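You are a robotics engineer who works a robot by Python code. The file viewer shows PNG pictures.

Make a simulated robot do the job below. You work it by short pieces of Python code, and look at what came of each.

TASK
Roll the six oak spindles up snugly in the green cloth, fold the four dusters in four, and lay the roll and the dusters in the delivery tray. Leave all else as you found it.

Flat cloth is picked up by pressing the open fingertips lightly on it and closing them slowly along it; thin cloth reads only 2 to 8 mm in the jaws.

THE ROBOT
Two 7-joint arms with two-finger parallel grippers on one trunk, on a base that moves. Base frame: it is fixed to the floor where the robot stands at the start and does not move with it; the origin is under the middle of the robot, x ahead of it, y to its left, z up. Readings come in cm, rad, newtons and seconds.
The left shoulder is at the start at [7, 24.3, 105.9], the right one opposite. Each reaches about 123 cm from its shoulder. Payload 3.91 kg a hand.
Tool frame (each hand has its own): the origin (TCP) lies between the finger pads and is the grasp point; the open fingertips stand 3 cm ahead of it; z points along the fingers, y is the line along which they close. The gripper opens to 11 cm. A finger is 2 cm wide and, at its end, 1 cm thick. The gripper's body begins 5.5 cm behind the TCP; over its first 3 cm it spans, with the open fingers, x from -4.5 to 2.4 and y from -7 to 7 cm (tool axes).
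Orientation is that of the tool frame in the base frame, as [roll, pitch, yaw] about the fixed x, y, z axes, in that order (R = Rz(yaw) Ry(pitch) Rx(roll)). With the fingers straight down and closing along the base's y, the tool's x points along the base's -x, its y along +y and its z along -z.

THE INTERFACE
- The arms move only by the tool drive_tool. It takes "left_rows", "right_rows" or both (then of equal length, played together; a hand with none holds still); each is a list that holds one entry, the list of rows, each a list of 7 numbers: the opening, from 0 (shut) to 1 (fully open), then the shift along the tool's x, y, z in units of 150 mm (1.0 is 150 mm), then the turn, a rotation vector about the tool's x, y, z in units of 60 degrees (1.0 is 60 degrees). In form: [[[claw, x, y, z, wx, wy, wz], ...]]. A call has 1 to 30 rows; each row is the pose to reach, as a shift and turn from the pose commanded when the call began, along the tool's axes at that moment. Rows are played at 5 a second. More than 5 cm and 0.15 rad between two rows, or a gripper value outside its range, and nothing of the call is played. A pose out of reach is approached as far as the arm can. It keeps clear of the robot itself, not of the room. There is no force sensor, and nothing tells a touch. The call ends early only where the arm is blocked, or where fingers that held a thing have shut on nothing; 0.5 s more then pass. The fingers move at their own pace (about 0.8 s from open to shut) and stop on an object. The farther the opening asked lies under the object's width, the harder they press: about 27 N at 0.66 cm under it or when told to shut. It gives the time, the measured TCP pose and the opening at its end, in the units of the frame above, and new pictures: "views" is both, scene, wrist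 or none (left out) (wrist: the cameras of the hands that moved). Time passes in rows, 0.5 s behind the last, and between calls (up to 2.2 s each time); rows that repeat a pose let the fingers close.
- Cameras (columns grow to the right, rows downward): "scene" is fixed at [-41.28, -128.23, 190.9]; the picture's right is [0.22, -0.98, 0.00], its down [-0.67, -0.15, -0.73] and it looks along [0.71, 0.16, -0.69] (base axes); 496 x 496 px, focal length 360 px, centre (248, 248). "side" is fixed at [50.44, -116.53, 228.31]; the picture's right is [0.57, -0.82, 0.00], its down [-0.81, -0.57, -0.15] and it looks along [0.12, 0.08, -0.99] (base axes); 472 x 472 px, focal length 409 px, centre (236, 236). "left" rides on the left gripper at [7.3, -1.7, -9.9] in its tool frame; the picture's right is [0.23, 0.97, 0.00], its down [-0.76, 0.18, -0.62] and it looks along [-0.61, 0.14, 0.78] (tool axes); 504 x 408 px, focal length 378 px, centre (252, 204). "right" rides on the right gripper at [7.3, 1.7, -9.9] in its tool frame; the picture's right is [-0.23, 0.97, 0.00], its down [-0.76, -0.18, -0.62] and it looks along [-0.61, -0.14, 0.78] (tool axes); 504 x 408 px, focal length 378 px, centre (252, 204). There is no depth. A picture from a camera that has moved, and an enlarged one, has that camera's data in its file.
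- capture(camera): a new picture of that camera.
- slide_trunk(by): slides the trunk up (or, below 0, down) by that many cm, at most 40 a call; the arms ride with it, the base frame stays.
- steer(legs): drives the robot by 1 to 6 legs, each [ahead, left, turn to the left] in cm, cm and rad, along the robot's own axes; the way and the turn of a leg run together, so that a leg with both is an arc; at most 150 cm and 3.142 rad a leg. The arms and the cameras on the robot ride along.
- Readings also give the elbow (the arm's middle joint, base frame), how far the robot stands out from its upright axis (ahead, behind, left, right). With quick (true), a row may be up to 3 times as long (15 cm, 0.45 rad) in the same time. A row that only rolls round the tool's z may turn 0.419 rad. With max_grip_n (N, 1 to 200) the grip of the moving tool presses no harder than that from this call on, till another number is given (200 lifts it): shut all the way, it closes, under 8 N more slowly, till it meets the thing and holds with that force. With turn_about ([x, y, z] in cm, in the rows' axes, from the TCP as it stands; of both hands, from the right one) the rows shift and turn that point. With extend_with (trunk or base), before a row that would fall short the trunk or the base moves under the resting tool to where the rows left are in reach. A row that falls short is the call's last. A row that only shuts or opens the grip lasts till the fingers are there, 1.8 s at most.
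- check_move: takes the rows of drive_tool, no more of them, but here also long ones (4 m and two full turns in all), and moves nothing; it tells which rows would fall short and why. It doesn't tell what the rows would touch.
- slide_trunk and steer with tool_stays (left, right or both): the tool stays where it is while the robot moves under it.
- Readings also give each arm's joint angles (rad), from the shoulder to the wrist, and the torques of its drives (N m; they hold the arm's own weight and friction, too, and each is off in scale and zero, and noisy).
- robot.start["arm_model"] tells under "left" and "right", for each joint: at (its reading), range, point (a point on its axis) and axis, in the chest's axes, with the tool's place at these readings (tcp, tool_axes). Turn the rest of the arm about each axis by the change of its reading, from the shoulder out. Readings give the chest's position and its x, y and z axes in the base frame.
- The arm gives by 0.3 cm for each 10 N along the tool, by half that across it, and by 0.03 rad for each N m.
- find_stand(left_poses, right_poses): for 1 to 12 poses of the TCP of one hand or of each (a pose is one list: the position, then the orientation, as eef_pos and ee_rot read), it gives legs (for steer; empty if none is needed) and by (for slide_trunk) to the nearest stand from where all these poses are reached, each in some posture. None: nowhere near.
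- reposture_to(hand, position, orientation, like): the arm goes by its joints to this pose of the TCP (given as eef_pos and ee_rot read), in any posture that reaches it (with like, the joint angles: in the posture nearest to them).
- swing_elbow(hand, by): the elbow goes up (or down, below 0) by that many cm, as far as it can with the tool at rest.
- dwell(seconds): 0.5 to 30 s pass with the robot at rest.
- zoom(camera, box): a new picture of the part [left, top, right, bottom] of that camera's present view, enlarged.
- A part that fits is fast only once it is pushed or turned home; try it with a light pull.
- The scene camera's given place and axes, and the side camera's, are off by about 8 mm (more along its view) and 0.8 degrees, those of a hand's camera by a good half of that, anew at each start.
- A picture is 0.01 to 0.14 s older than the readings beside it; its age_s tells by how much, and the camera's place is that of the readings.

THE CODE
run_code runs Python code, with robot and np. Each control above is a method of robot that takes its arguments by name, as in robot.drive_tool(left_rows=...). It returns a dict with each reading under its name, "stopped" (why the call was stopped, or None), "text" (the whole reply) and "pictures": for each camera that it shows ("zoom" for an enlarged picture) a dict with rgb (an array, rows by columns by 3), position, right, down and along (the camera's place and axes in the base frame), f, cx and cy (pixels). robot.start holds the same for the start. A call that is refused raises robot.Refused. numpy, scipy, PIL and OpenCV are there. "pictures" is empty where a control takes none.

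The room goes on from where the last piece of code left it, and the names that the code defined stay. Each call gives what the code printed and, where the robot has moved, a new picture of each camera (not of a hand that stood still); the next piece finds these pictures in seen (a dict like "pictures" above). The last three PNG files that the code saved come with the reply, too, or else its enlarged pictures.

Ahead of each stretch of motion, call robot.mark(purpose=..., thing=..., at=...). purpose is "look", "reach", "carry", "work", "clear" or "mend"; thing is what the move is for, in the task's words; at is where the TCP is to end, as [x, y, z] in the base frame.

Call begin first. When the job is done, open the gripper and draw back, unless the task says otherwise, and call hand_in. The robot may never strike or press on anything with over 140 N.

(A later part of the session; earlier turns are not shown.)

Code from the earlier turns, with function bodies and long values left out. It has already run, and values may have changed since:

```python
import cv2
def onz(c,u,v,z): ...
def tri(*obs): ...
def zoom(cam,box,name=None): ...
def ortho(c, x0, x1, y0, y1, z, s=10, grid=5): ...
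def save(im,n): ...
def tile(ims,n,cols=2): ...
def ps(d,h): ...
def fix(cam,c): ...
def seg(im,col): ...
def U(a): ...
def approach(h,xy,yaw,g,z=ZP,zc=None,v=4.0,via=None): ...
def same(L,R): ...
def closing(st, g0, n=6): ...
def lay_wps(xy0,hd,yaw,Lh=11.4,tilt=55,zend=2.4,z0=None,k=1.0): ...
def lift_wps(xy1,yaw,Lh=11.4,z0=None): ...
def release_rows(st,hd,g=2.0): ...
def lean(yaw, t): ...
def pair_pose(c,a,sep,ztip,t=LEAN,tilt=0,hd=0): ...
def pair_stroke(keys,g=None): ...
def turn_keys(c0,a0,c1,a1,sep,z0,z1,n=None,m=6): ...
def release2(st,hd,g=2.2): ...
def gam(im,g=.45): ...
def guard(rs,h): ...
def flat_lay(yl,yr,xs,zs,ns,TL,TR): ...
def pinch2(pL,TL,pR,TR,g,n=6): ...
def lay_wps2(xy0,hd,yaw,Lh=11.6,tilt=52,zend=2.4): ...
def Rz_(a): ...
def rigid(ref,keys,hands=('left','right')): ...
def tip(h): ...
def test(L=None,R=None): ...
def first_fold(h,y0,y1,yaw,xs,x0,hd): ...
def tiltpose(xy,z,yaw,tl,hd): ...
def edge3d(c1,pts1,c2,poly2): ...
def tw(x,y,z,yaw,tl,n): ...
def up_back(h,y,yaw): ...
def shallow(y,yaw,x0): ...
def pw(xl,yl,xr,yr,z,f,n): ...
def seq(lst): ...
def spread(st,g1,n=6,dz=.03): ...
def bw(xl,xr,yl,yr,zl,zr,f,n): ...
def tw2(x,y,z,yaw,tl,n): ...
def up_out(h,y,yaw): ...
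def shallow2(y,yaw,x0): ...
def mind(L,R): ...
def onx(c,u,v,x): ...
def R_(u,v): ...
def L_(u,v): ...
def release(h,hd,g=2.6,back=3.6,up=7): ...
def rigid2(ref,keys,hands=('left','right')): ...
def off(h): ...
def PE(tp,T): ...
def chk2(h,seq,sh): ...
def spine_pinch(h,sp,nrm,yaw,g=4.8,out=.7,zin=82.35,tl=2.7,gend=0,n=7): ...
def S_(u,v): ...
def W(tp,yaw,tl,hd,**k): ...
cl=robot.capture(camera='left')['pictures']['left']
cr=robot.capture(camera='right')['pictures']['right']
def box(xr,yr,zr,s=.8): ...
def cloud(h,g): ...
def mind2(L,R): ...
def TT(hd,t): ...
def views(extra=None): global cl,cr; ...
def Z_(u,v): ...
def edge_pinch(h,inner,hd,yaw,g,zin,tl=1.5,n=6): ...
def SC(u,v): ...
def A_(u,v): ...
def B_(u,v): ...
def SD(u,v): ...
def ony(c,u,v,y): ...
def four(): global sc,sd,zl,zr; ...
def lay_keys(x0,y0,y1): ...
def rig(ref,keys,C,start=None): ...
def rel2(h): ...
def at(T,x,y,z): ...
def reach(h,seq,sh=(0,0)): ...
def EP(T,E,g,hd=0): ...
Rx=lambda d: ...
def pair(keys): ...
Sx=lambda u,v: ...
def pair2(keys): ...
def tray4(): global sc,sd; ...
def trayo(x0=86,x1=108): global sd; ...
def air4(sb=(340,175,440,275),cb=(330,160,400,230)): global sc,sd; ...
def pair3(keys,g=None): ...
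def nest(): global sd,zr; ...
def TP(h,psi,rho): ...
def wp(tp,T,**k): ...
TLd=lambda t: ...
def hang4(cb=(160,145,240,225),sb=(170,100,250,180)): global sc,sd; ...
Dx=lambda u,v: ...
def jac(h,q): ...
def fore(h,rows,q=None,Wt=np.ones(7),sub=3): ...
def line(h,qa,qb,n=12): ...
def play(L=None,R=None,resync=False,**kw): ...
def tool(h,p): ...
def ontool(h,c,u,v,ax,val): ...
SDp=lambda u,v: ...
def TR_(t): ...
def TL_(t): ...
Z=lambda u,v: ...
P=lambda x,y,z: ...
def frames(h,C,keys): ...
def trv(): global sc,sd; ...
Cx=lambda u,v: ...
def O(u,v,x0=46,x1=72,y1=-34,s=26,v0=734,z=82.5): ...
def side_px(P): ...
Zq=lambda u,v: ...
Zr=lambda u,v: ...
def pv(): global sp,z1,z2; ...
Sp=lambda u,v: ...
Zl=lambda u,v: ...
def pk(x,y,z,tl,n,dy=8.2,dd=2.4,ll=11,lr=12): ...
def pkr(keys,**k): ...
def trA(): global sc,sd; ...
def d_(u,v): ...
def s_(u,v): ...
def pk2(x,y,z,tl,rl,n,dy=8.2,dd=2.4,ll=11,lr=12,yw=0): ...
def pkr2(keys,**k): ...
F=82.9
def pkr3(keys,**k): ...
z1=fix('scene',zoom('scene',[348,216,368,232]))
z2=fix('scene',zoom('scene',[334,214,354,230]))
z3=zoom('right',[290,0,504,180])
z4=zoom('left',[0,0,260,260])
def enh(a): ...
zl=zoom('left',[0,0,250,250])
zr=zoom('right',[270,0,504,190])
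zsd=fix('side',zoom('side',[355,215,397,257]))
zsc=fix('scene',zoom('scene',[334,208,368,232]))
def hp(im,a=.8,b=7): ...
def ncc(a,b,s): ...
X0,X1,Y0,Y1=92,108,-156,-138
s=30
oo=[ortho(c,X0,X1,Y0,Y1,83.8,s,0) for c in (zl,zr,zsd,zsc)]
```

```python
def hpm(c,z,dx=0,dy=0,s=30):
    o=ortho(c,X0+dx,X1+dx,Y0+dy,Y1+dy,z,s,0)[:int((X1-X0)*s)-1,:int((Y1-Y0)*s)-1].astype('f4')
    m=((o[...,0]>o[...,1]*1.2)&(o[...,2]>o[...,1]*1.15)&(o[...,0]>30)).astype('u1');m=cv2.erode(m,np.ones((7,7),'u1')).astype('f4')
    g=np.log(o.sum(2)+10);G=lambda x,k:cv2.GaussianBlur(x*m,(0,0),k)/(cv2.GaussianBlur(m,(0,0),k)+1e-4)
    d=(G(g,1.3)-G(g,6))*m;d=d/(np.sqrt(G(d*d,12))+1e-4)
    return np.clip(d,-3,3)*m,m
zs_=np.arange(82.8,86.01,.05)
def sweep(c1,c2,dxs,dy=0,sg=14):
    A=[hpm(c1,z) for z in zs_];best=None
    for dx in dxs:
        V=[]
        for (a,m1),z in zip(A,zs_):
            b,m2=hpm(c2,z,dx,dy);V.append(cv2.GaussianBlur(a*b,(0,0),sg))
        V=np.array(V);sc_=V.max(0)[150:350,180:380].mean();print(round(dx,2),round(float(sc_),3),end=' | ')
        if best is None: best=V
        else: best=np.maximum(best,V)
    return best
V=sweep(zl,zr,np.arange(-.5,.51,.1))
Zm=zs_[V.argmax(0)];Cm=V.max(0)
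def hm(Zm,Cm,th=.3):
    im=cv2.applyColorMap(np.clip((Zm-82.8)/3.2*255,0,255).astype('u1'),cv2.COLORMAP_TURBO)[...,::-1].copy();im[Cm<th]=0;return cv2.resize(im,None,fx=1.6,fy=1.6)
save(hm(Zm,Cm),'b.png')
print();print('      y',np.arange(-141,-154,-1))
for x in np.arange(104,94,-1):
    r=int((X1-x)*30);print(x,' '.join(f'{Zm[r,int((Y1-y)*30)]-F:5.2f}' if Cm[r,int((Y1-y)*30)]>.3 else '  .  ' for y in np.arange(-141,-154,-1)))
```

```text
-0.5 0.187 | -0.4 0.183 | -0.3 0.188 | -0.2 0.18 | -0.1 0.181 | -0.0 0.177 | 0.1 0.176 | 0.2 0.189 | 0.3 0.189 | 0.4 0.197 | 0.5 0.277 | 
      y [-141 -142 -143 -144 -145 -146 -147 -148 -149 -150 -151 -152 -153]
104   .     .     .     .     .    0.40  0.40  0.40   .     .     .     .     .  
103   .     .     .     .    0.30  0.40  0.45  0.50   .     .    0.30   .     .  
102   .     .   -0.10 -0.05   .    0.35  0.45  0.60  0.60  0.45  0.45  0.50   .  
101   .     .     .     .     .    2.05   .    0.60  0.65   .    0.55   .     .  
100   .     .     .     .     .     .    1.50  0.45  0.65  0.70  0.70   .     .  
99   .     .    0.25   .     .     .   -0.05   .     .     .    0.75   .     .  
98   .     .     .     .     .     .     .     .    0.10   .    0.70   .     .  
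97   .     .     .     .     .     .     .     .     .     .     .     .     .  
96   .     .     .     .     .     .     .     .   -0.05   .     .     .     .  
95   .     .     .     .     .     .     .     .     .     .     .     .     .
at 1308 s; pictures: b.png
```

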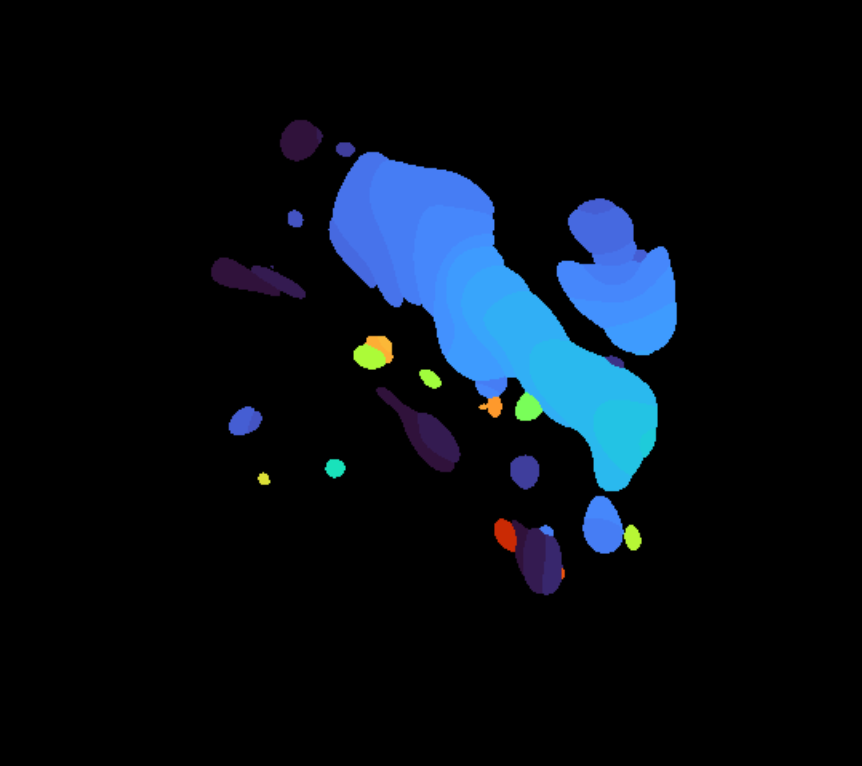

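```python
zs_=np.arange(82.3,85.01,.05)
V=sweep(zl,zr,np.arange(.45,1.01,.05),sg=12)
Zm=zs_[V.argmax(0)];Cm=V.max(0)
def hm(Zm,Cm,th=.3,lo=82.5,sp=1.6):
    im=cv2.applyColorMap(np.clip((Zm-lo)/sp*255,0,255).astype('u1'),cv2.COLORMAP_TURBO)[...,::-1].copy();im[Cm<th]=0;return cv2.resize(im,None,fx=1.6,fy=1.6)
save(hm(Zm,Cm,.36),'b.png')
print();print('      y',np.arange(-141,-154,-1))
for x in np.arange(105,94,-1):
    r=int((X1-x)*30);print(x,' '.join(f'{Zm[r,int((Y1-y)*30)]-F:5.2f}' if Cm[r,int((Y1-y)*30)]>.36 else '  .  ' for y in np.arange(-141,-154,-1)))
```

```text
0.45 0.333 | 0.5 0.411 | 0.55 0.374 | 0.6 0.263 | 0.65 0.208 | 0.7 0.202 | 0.75 0.194 | 0.8 0.188 | 0.85 0.192 | 0.9 0.202 | 0.95 0.207 | 1.0 0.211 | 
      y [-141 -142 -143 -144 -145 -146 -147 -148 -149 -150 -151 -152 -153]
105   .     .     .     .     .     .     .     .     .     .     .     .     .  
104   .   -0.20   .     .     .    0.40  0.40  0.35  2.10   .     .     .     .  
103   .     .     .     .    0.30  0.40  0.45  0.50   .    0.30  0.30   .     .  
102   .   -0.30 -0.15 -0.05   .    0.30  0.45  0.60   .    0.45  0.45   .     .  
101   .   -0.35 -0.30 -0.25   .     .     .    0.60  0.65   .    0.55   .     .  
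100   .   -0.35 -0.35 -0.35 -0.25 -0.15   .    0.45  0.65  0.70  0.70   .     .  
99 -0.40 -0.35 -0.35 -0.35 -0.30   .   -0.05   .     .     .    0.75   .     .  
98 -0.45 -0.35 -0.35 -0.35 -0.30 -0.25 -0.25   .    0.10   .    0.70   .     .  
97   .     .   -0.30 -0.30 -0.30 -0.30 -0.30 -0.20   .   -0.15  0.45   .     .  
96   .     .     .     .   -0.30 -0.35 -0.35 -0.25 -0.05   .     .     .     .  
95   .     .     .     .     .     .     .     .     .     .     .     .     .
at 1308 s; pictures: b.png
```

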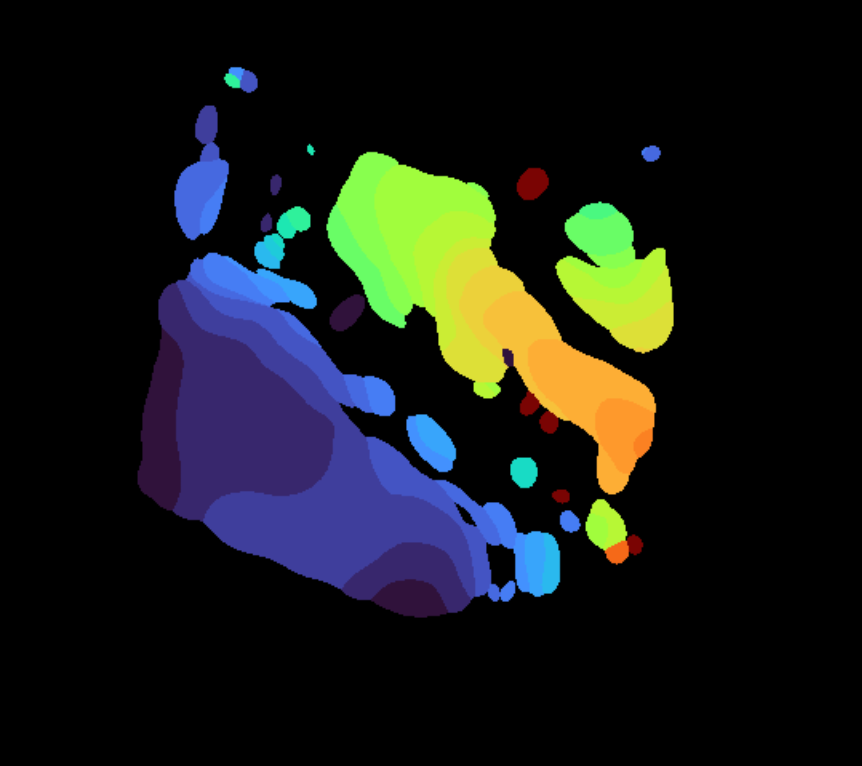

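```python
L,R=pkr3([(101.2,-151.8,F+16,20,2,3,-5),(100,-152.4,F+22.5,6,4,3,-1),(96.5,-152.8,F+29,0,6,3.5,0),(91,-153.2,F+31,0,6,3,0),(85.5,-153.4,F+30.8,0,6,4,0)],dy=8.35)
print(mind2(L,R))
robot.mark(purpose='mend',thing='pink duster',at=[85.5,-153.7,F+33.8])
play(L=L,R=R);trA()
```

```text
(2.07, 0, [-5.5, 1.9, -9.9], [-5.5, -1.9, -7.5])
left at [  85.57 -144.46  113.26] err [ 0.07  0.01 -0.05] rot err [0.006, 0.002, 0.002] gap 0.29 elbow [67.8, -91.7, 139.6] t 1312.4
right at [  85.5  -153.72  116.69] err [ 0.   -0.01  0.01] rot err [0.001, 0.0, -0.003] gap 0.23 elbow [47.7, -188.5, 127.8] t 1312.4
at 1314 s; pictures: scene, right, left, side, b.png
```

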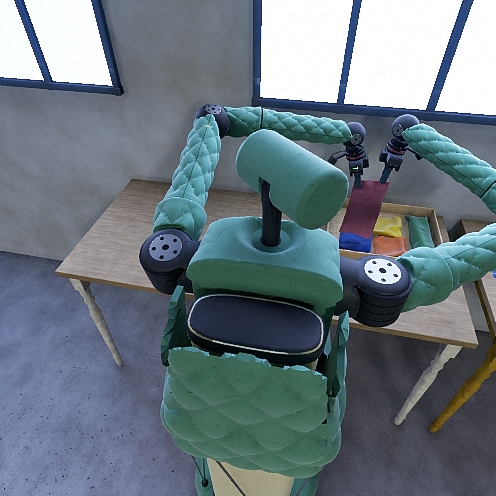

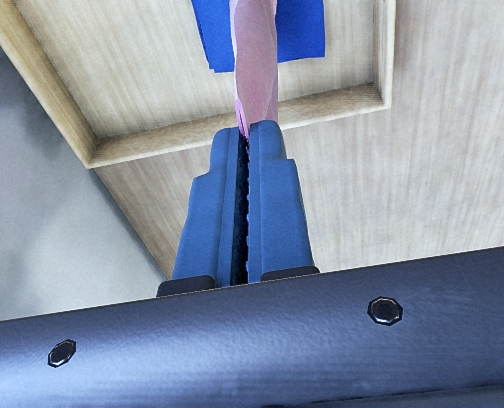

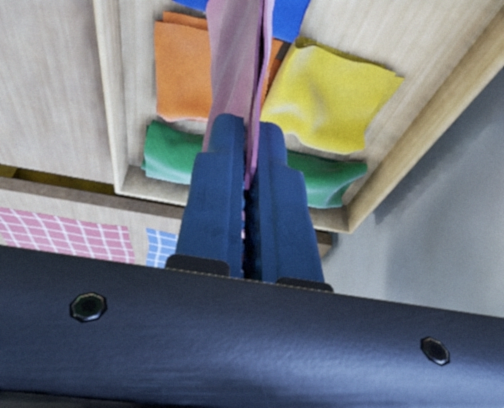

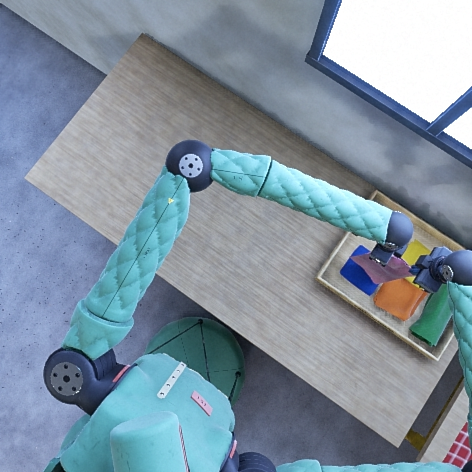

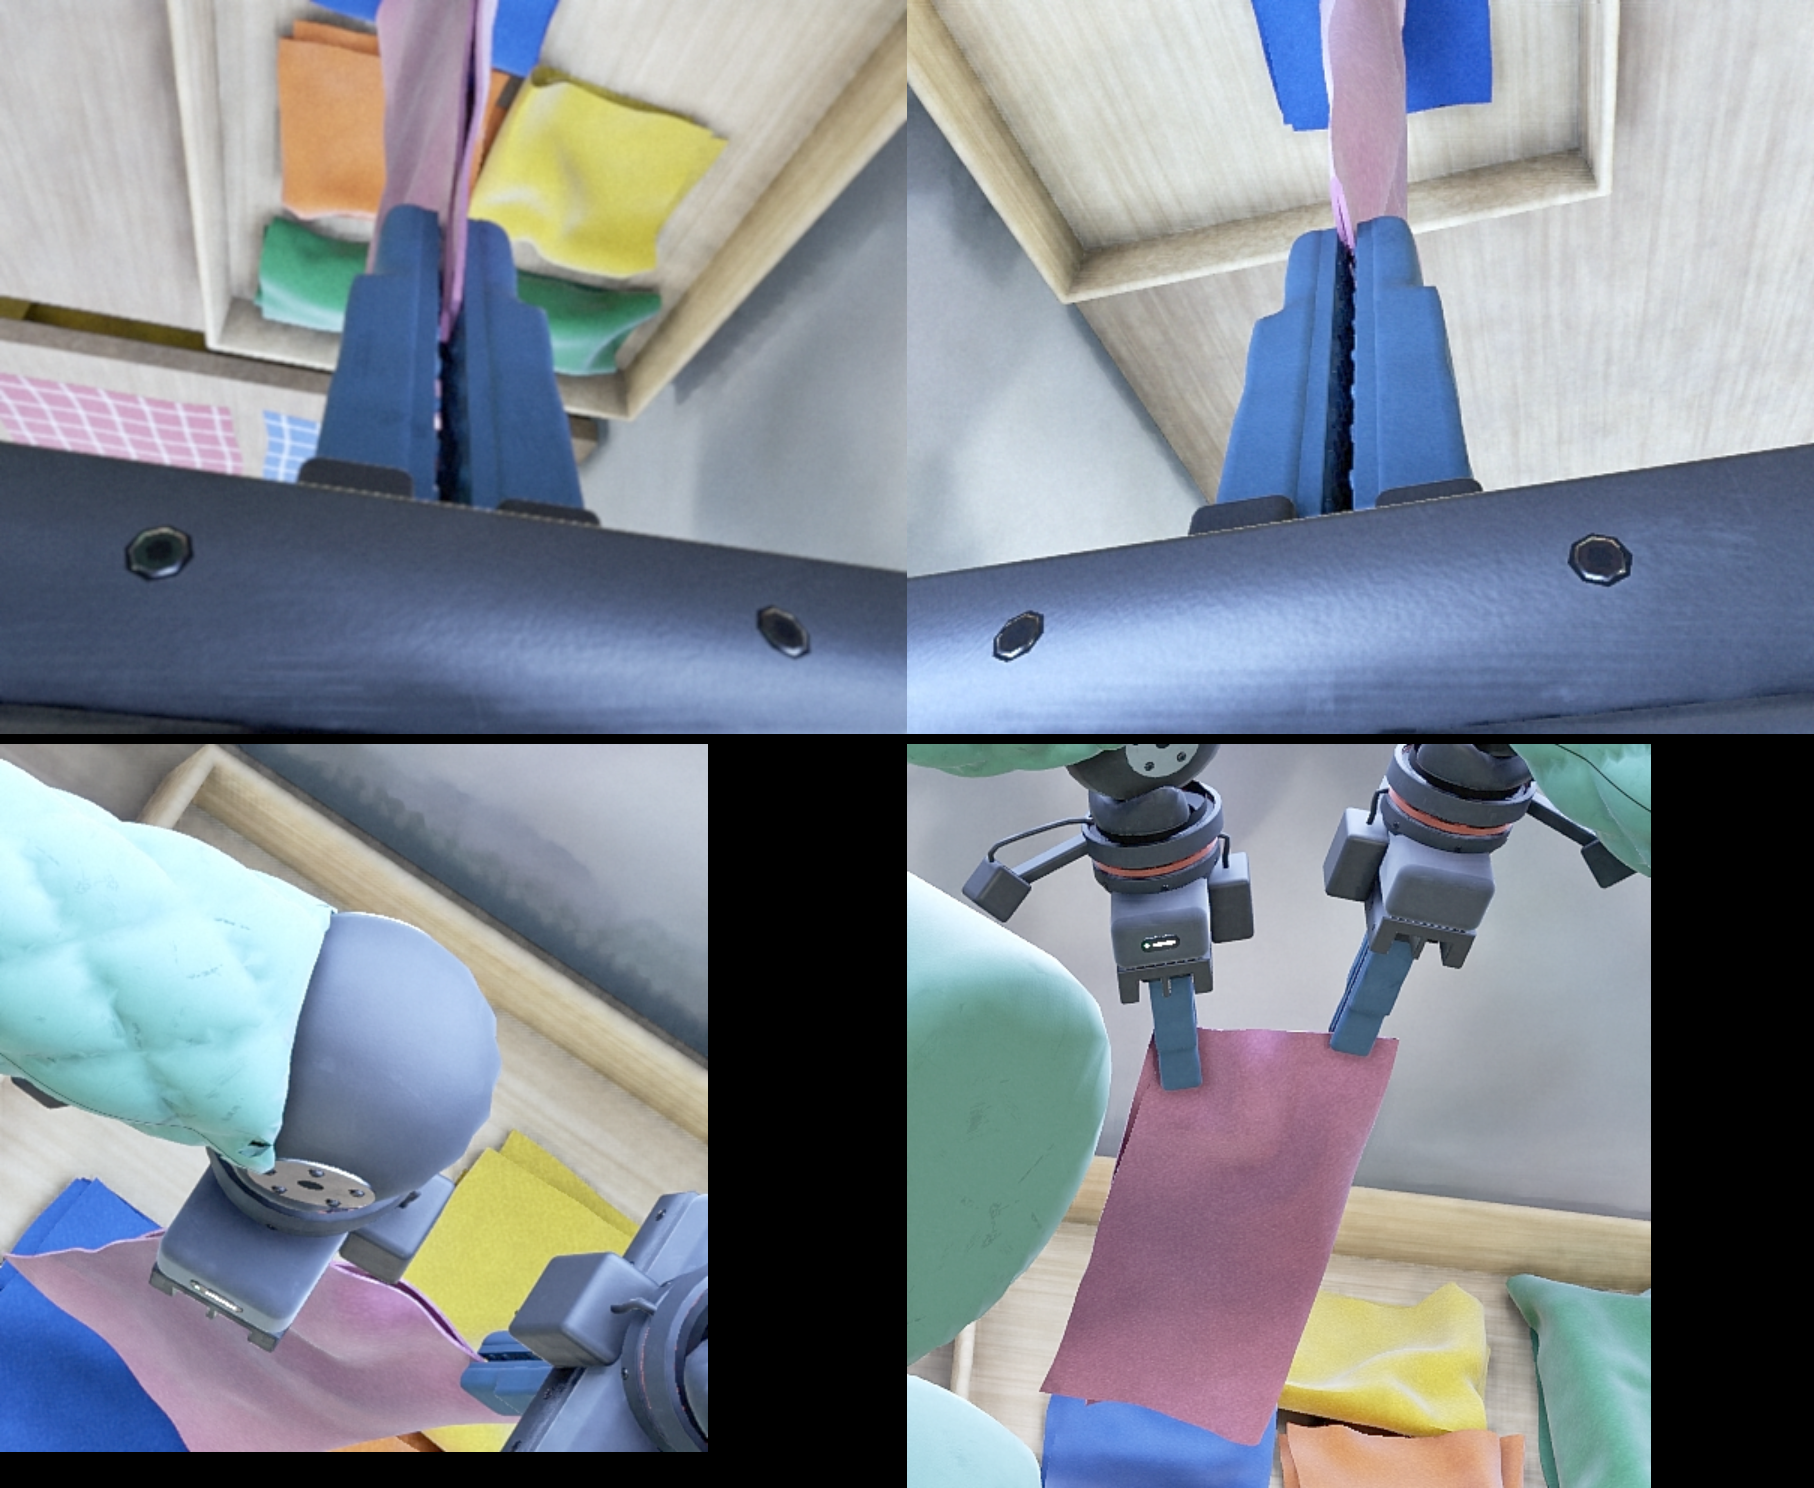

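```python
z1=fix('scene',zoom('scene',[334,210,379,255]));z2=fix('side',zoom('side',[335,240,400,305]))
tile([gam(cv2.resize(i['rgb'],None,fx=1.8,fy=1.8),.7) for i in (z1,z2)],'b.png')
print('inner',tri(d_(2,1256),s_(1040,1391)))
for x in (84,85,86):print('outer',onx(*s_(1087,1404),x).round(1))
```

```text
inner (array([  85.8 , -141.58,   86.72]), [0.0, 0.0])
outer [  84.  -144.3   87.7]
outer [  85.  -144.4   86.8]
outer [  86.  -144.6   86. ]
at 1314 s; pictures: b.png
```

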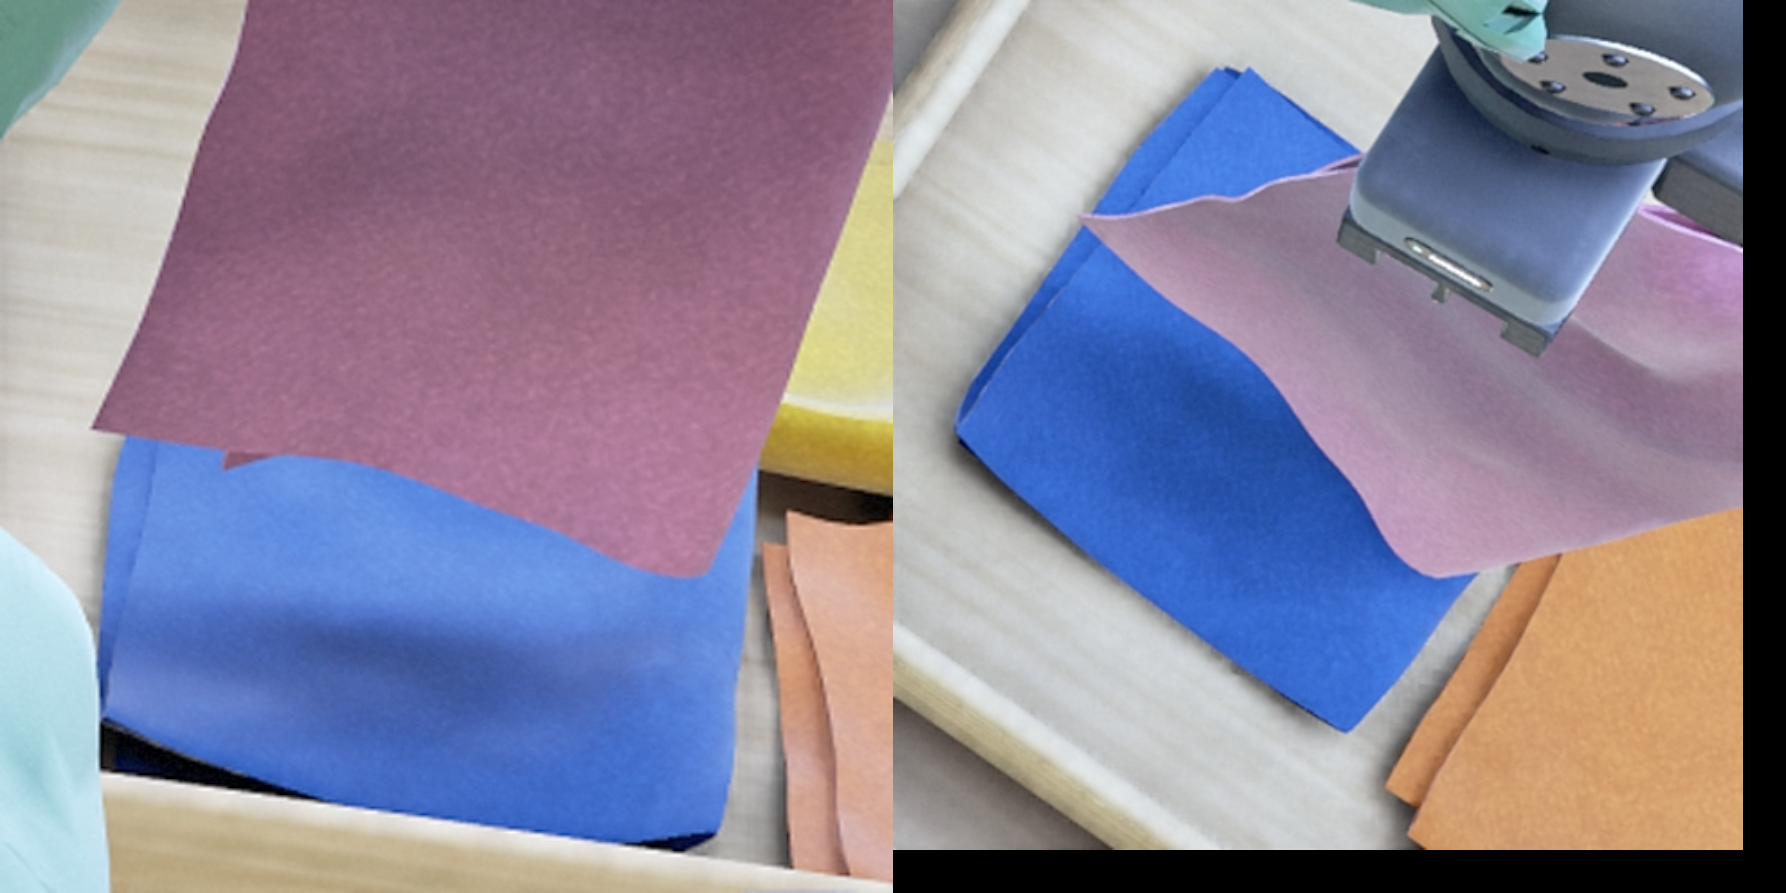

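```python
L,R=pkr3([(86.5,-153.4,111.6,0,6,2.5,0),(90,-153.3,110.0,0,6,3.5,0),(94.5,-153.0,108.5,2,6,4,0),(98,-152.7,108.0,4,6,3.5,0)],dy=8.35)
robot.mark(purpose='work',thing='pink duster',at=[97.8,-153,111])
play(L=L,R=R);trA()
z1=fix('scene',zoom('scene',[334,203,379,248]));z2=fix('side',zoom('side',[350,218,405,273]))
tile([gam(cv2.resize(i['rgb'],None,fx=1.8,fy=1.8),.7) for i in (z1,z2)],'a.png')
```

```text
left at [  98.09 -143.8   107.59] err [ 0.06 -0.03 -0.02] rot err [0.001, 0.005, 0.001] gap 0.29 elbow [69.0, -95.8, 133.8] t 1317.6
right at [  97.76 -153.07  111.04] err [-0.03 -0.06  0.06] rot err [0.002, 0.003, -0.002] gap 0.23 elbow [54.1, -183.1, 125.6] t 1317.6
at 1318 s; pictures: scene, right, left, side, b.png, a.png
```

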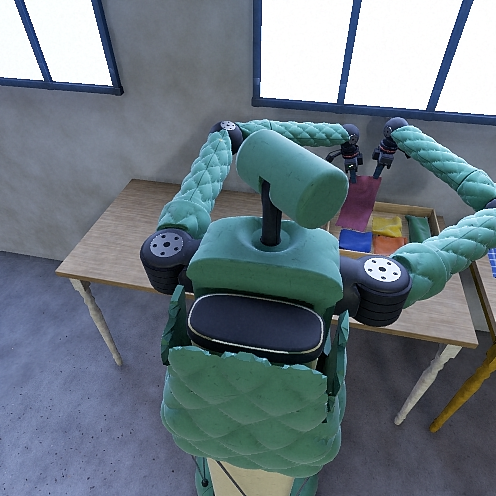

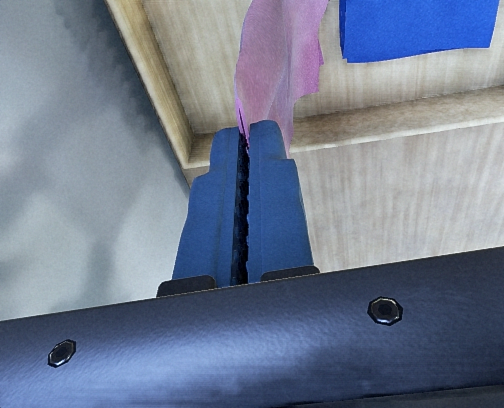

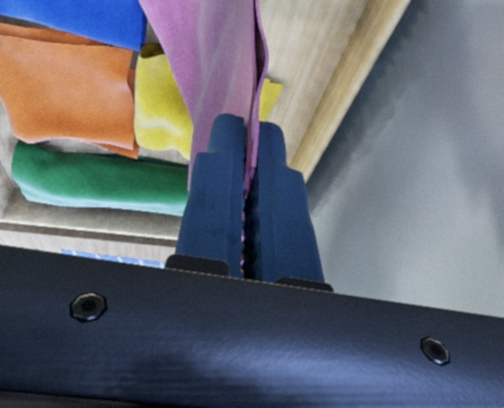

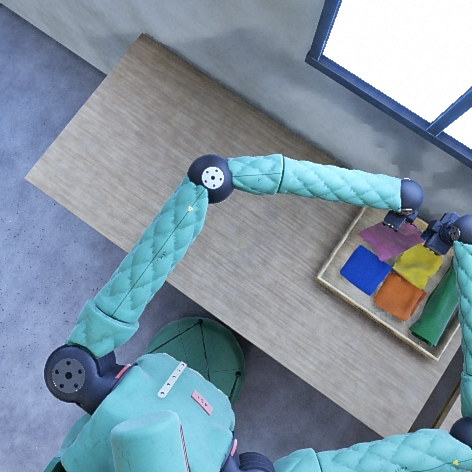

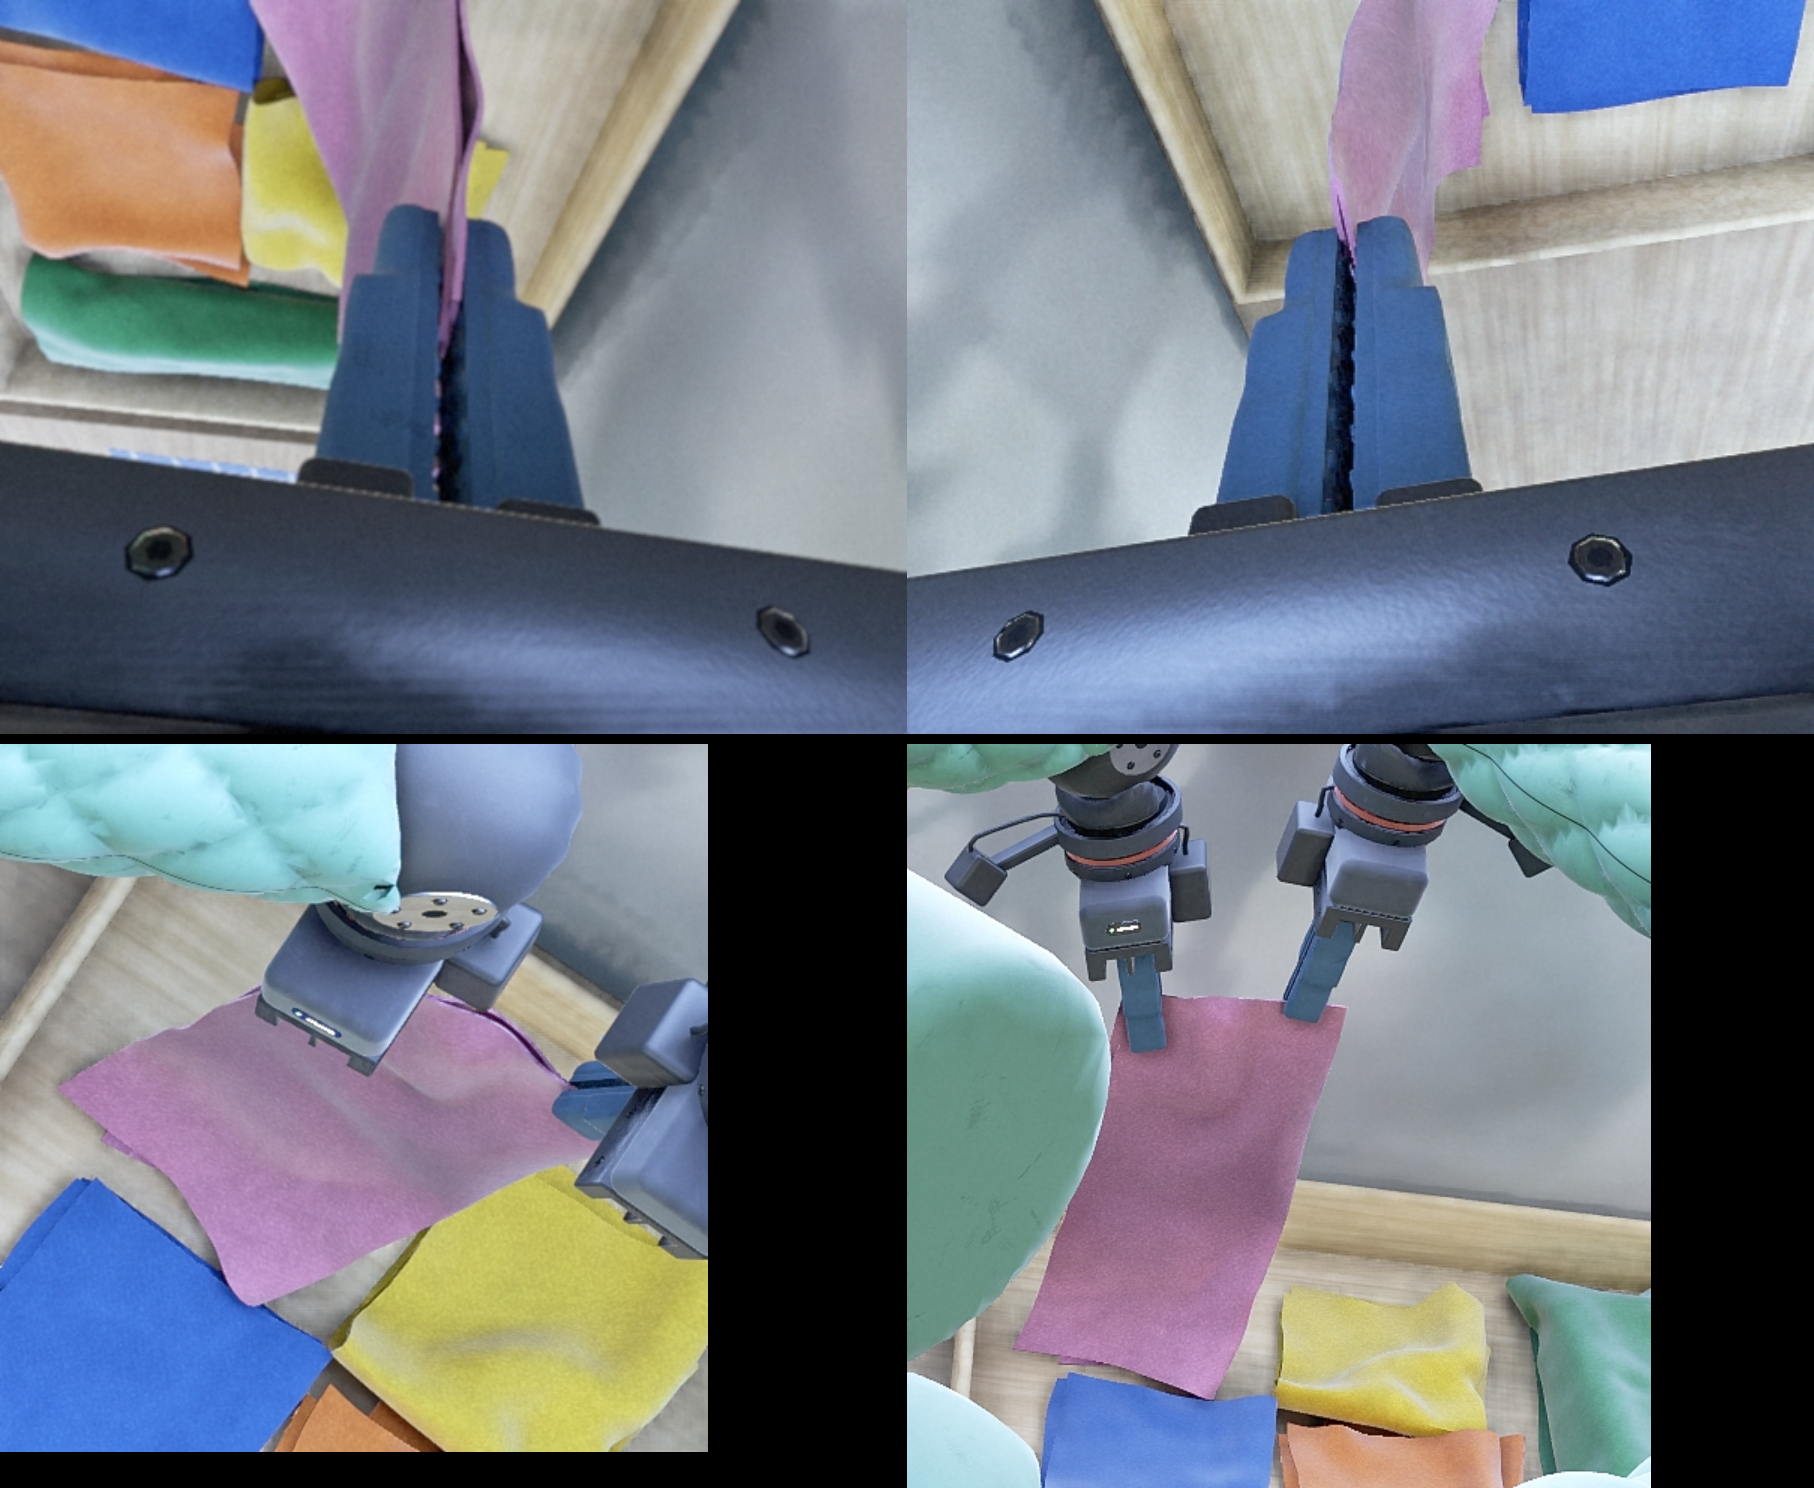

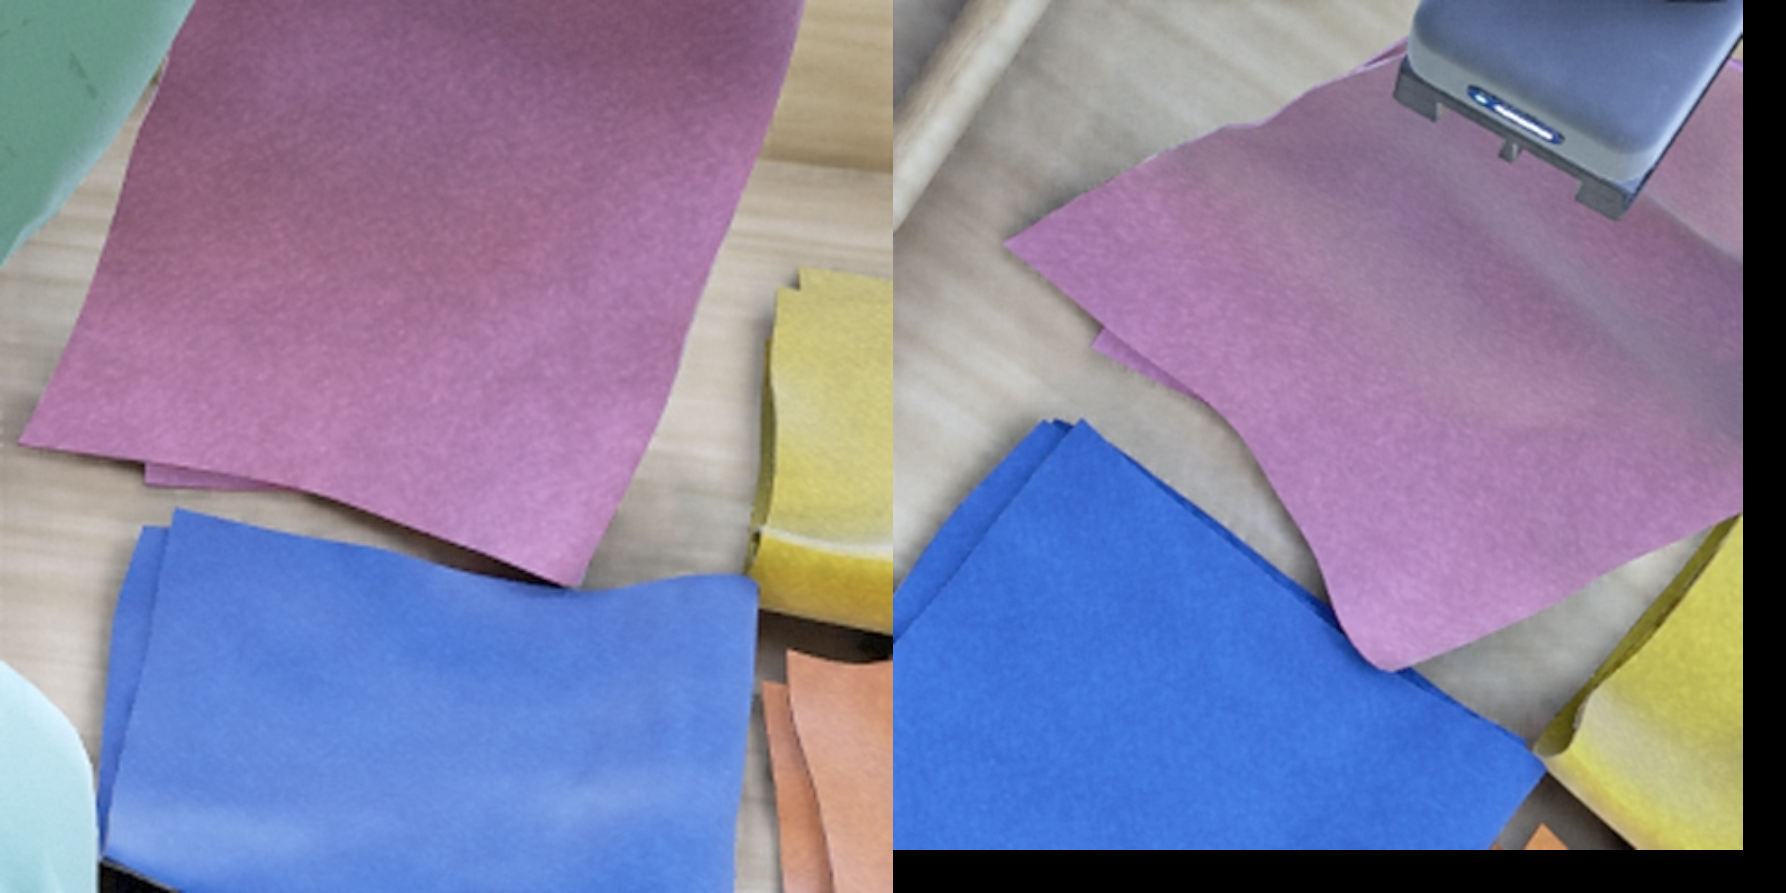

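```python
print('inner',tri(d_(57,1088),s_(1013,1348)),'outer',tri(d_(102,1141),s_(1058,1365)),'crease',tri(d_(252,1305),s_(1213,1398)))
L,R=pkr3([(99.9,-152.7,107.9,5,7,3,10),(102.8,-152.6,F+20.5,11,5,3.5,5),(105.6,-152.3,F+14.8,19,3,4,0),(104.5,-151.9,F+12.2,26,2,2.5,-2),(101.3,-151.2,F+10.2,32,0,3.5,-4)],dy=8.3)
print(mind2(L,R))
robot.mark(purpose='work',thing='pink duster',at=[99.7,-151.7,F+12.7])
play(L=L,R=R);trA()
z1=fix('scene',zoom('scene',[334,198,379,243]));z2=fix('side',zoom('side',[355,203,415,263]))
tile([gam(cv2.resize(i['rgb'],None,fx=1.8,fy=1.8),.7) for i in (z1,z2)],'a.png')
```

```text
inner (array([  94.78, -140.21,   82.69]), [0.02, 0.02]) outer (array([  93.96, -143.23,   82.41]), [0.02, 0.02]) crease (array([  91.21, -152.71,   83.52]), [0.11, 0.11])
(2.15, 9, [-5.5, 3.5, -9.9], [-5.5, -3.5, -7.5])
left at [ 101.69 -142.32   93.54] err [ 0.06  0.01 -0.02] rot err [0.001, 0.005, 0.001] gap 0.29 elbow [69.1, -98.1, 132.3] t 1322.6
right at [  99.69 -151.77   95.6 ] err [-0.02 -0.06  0.01] rot err [0.001, -0.0, 0.004] gap 0.23 elbow [49.7, -186.0, 117.9] t 1322.6
at 1323 s; pictures: scene, right, left, side, b.png, a.png
```

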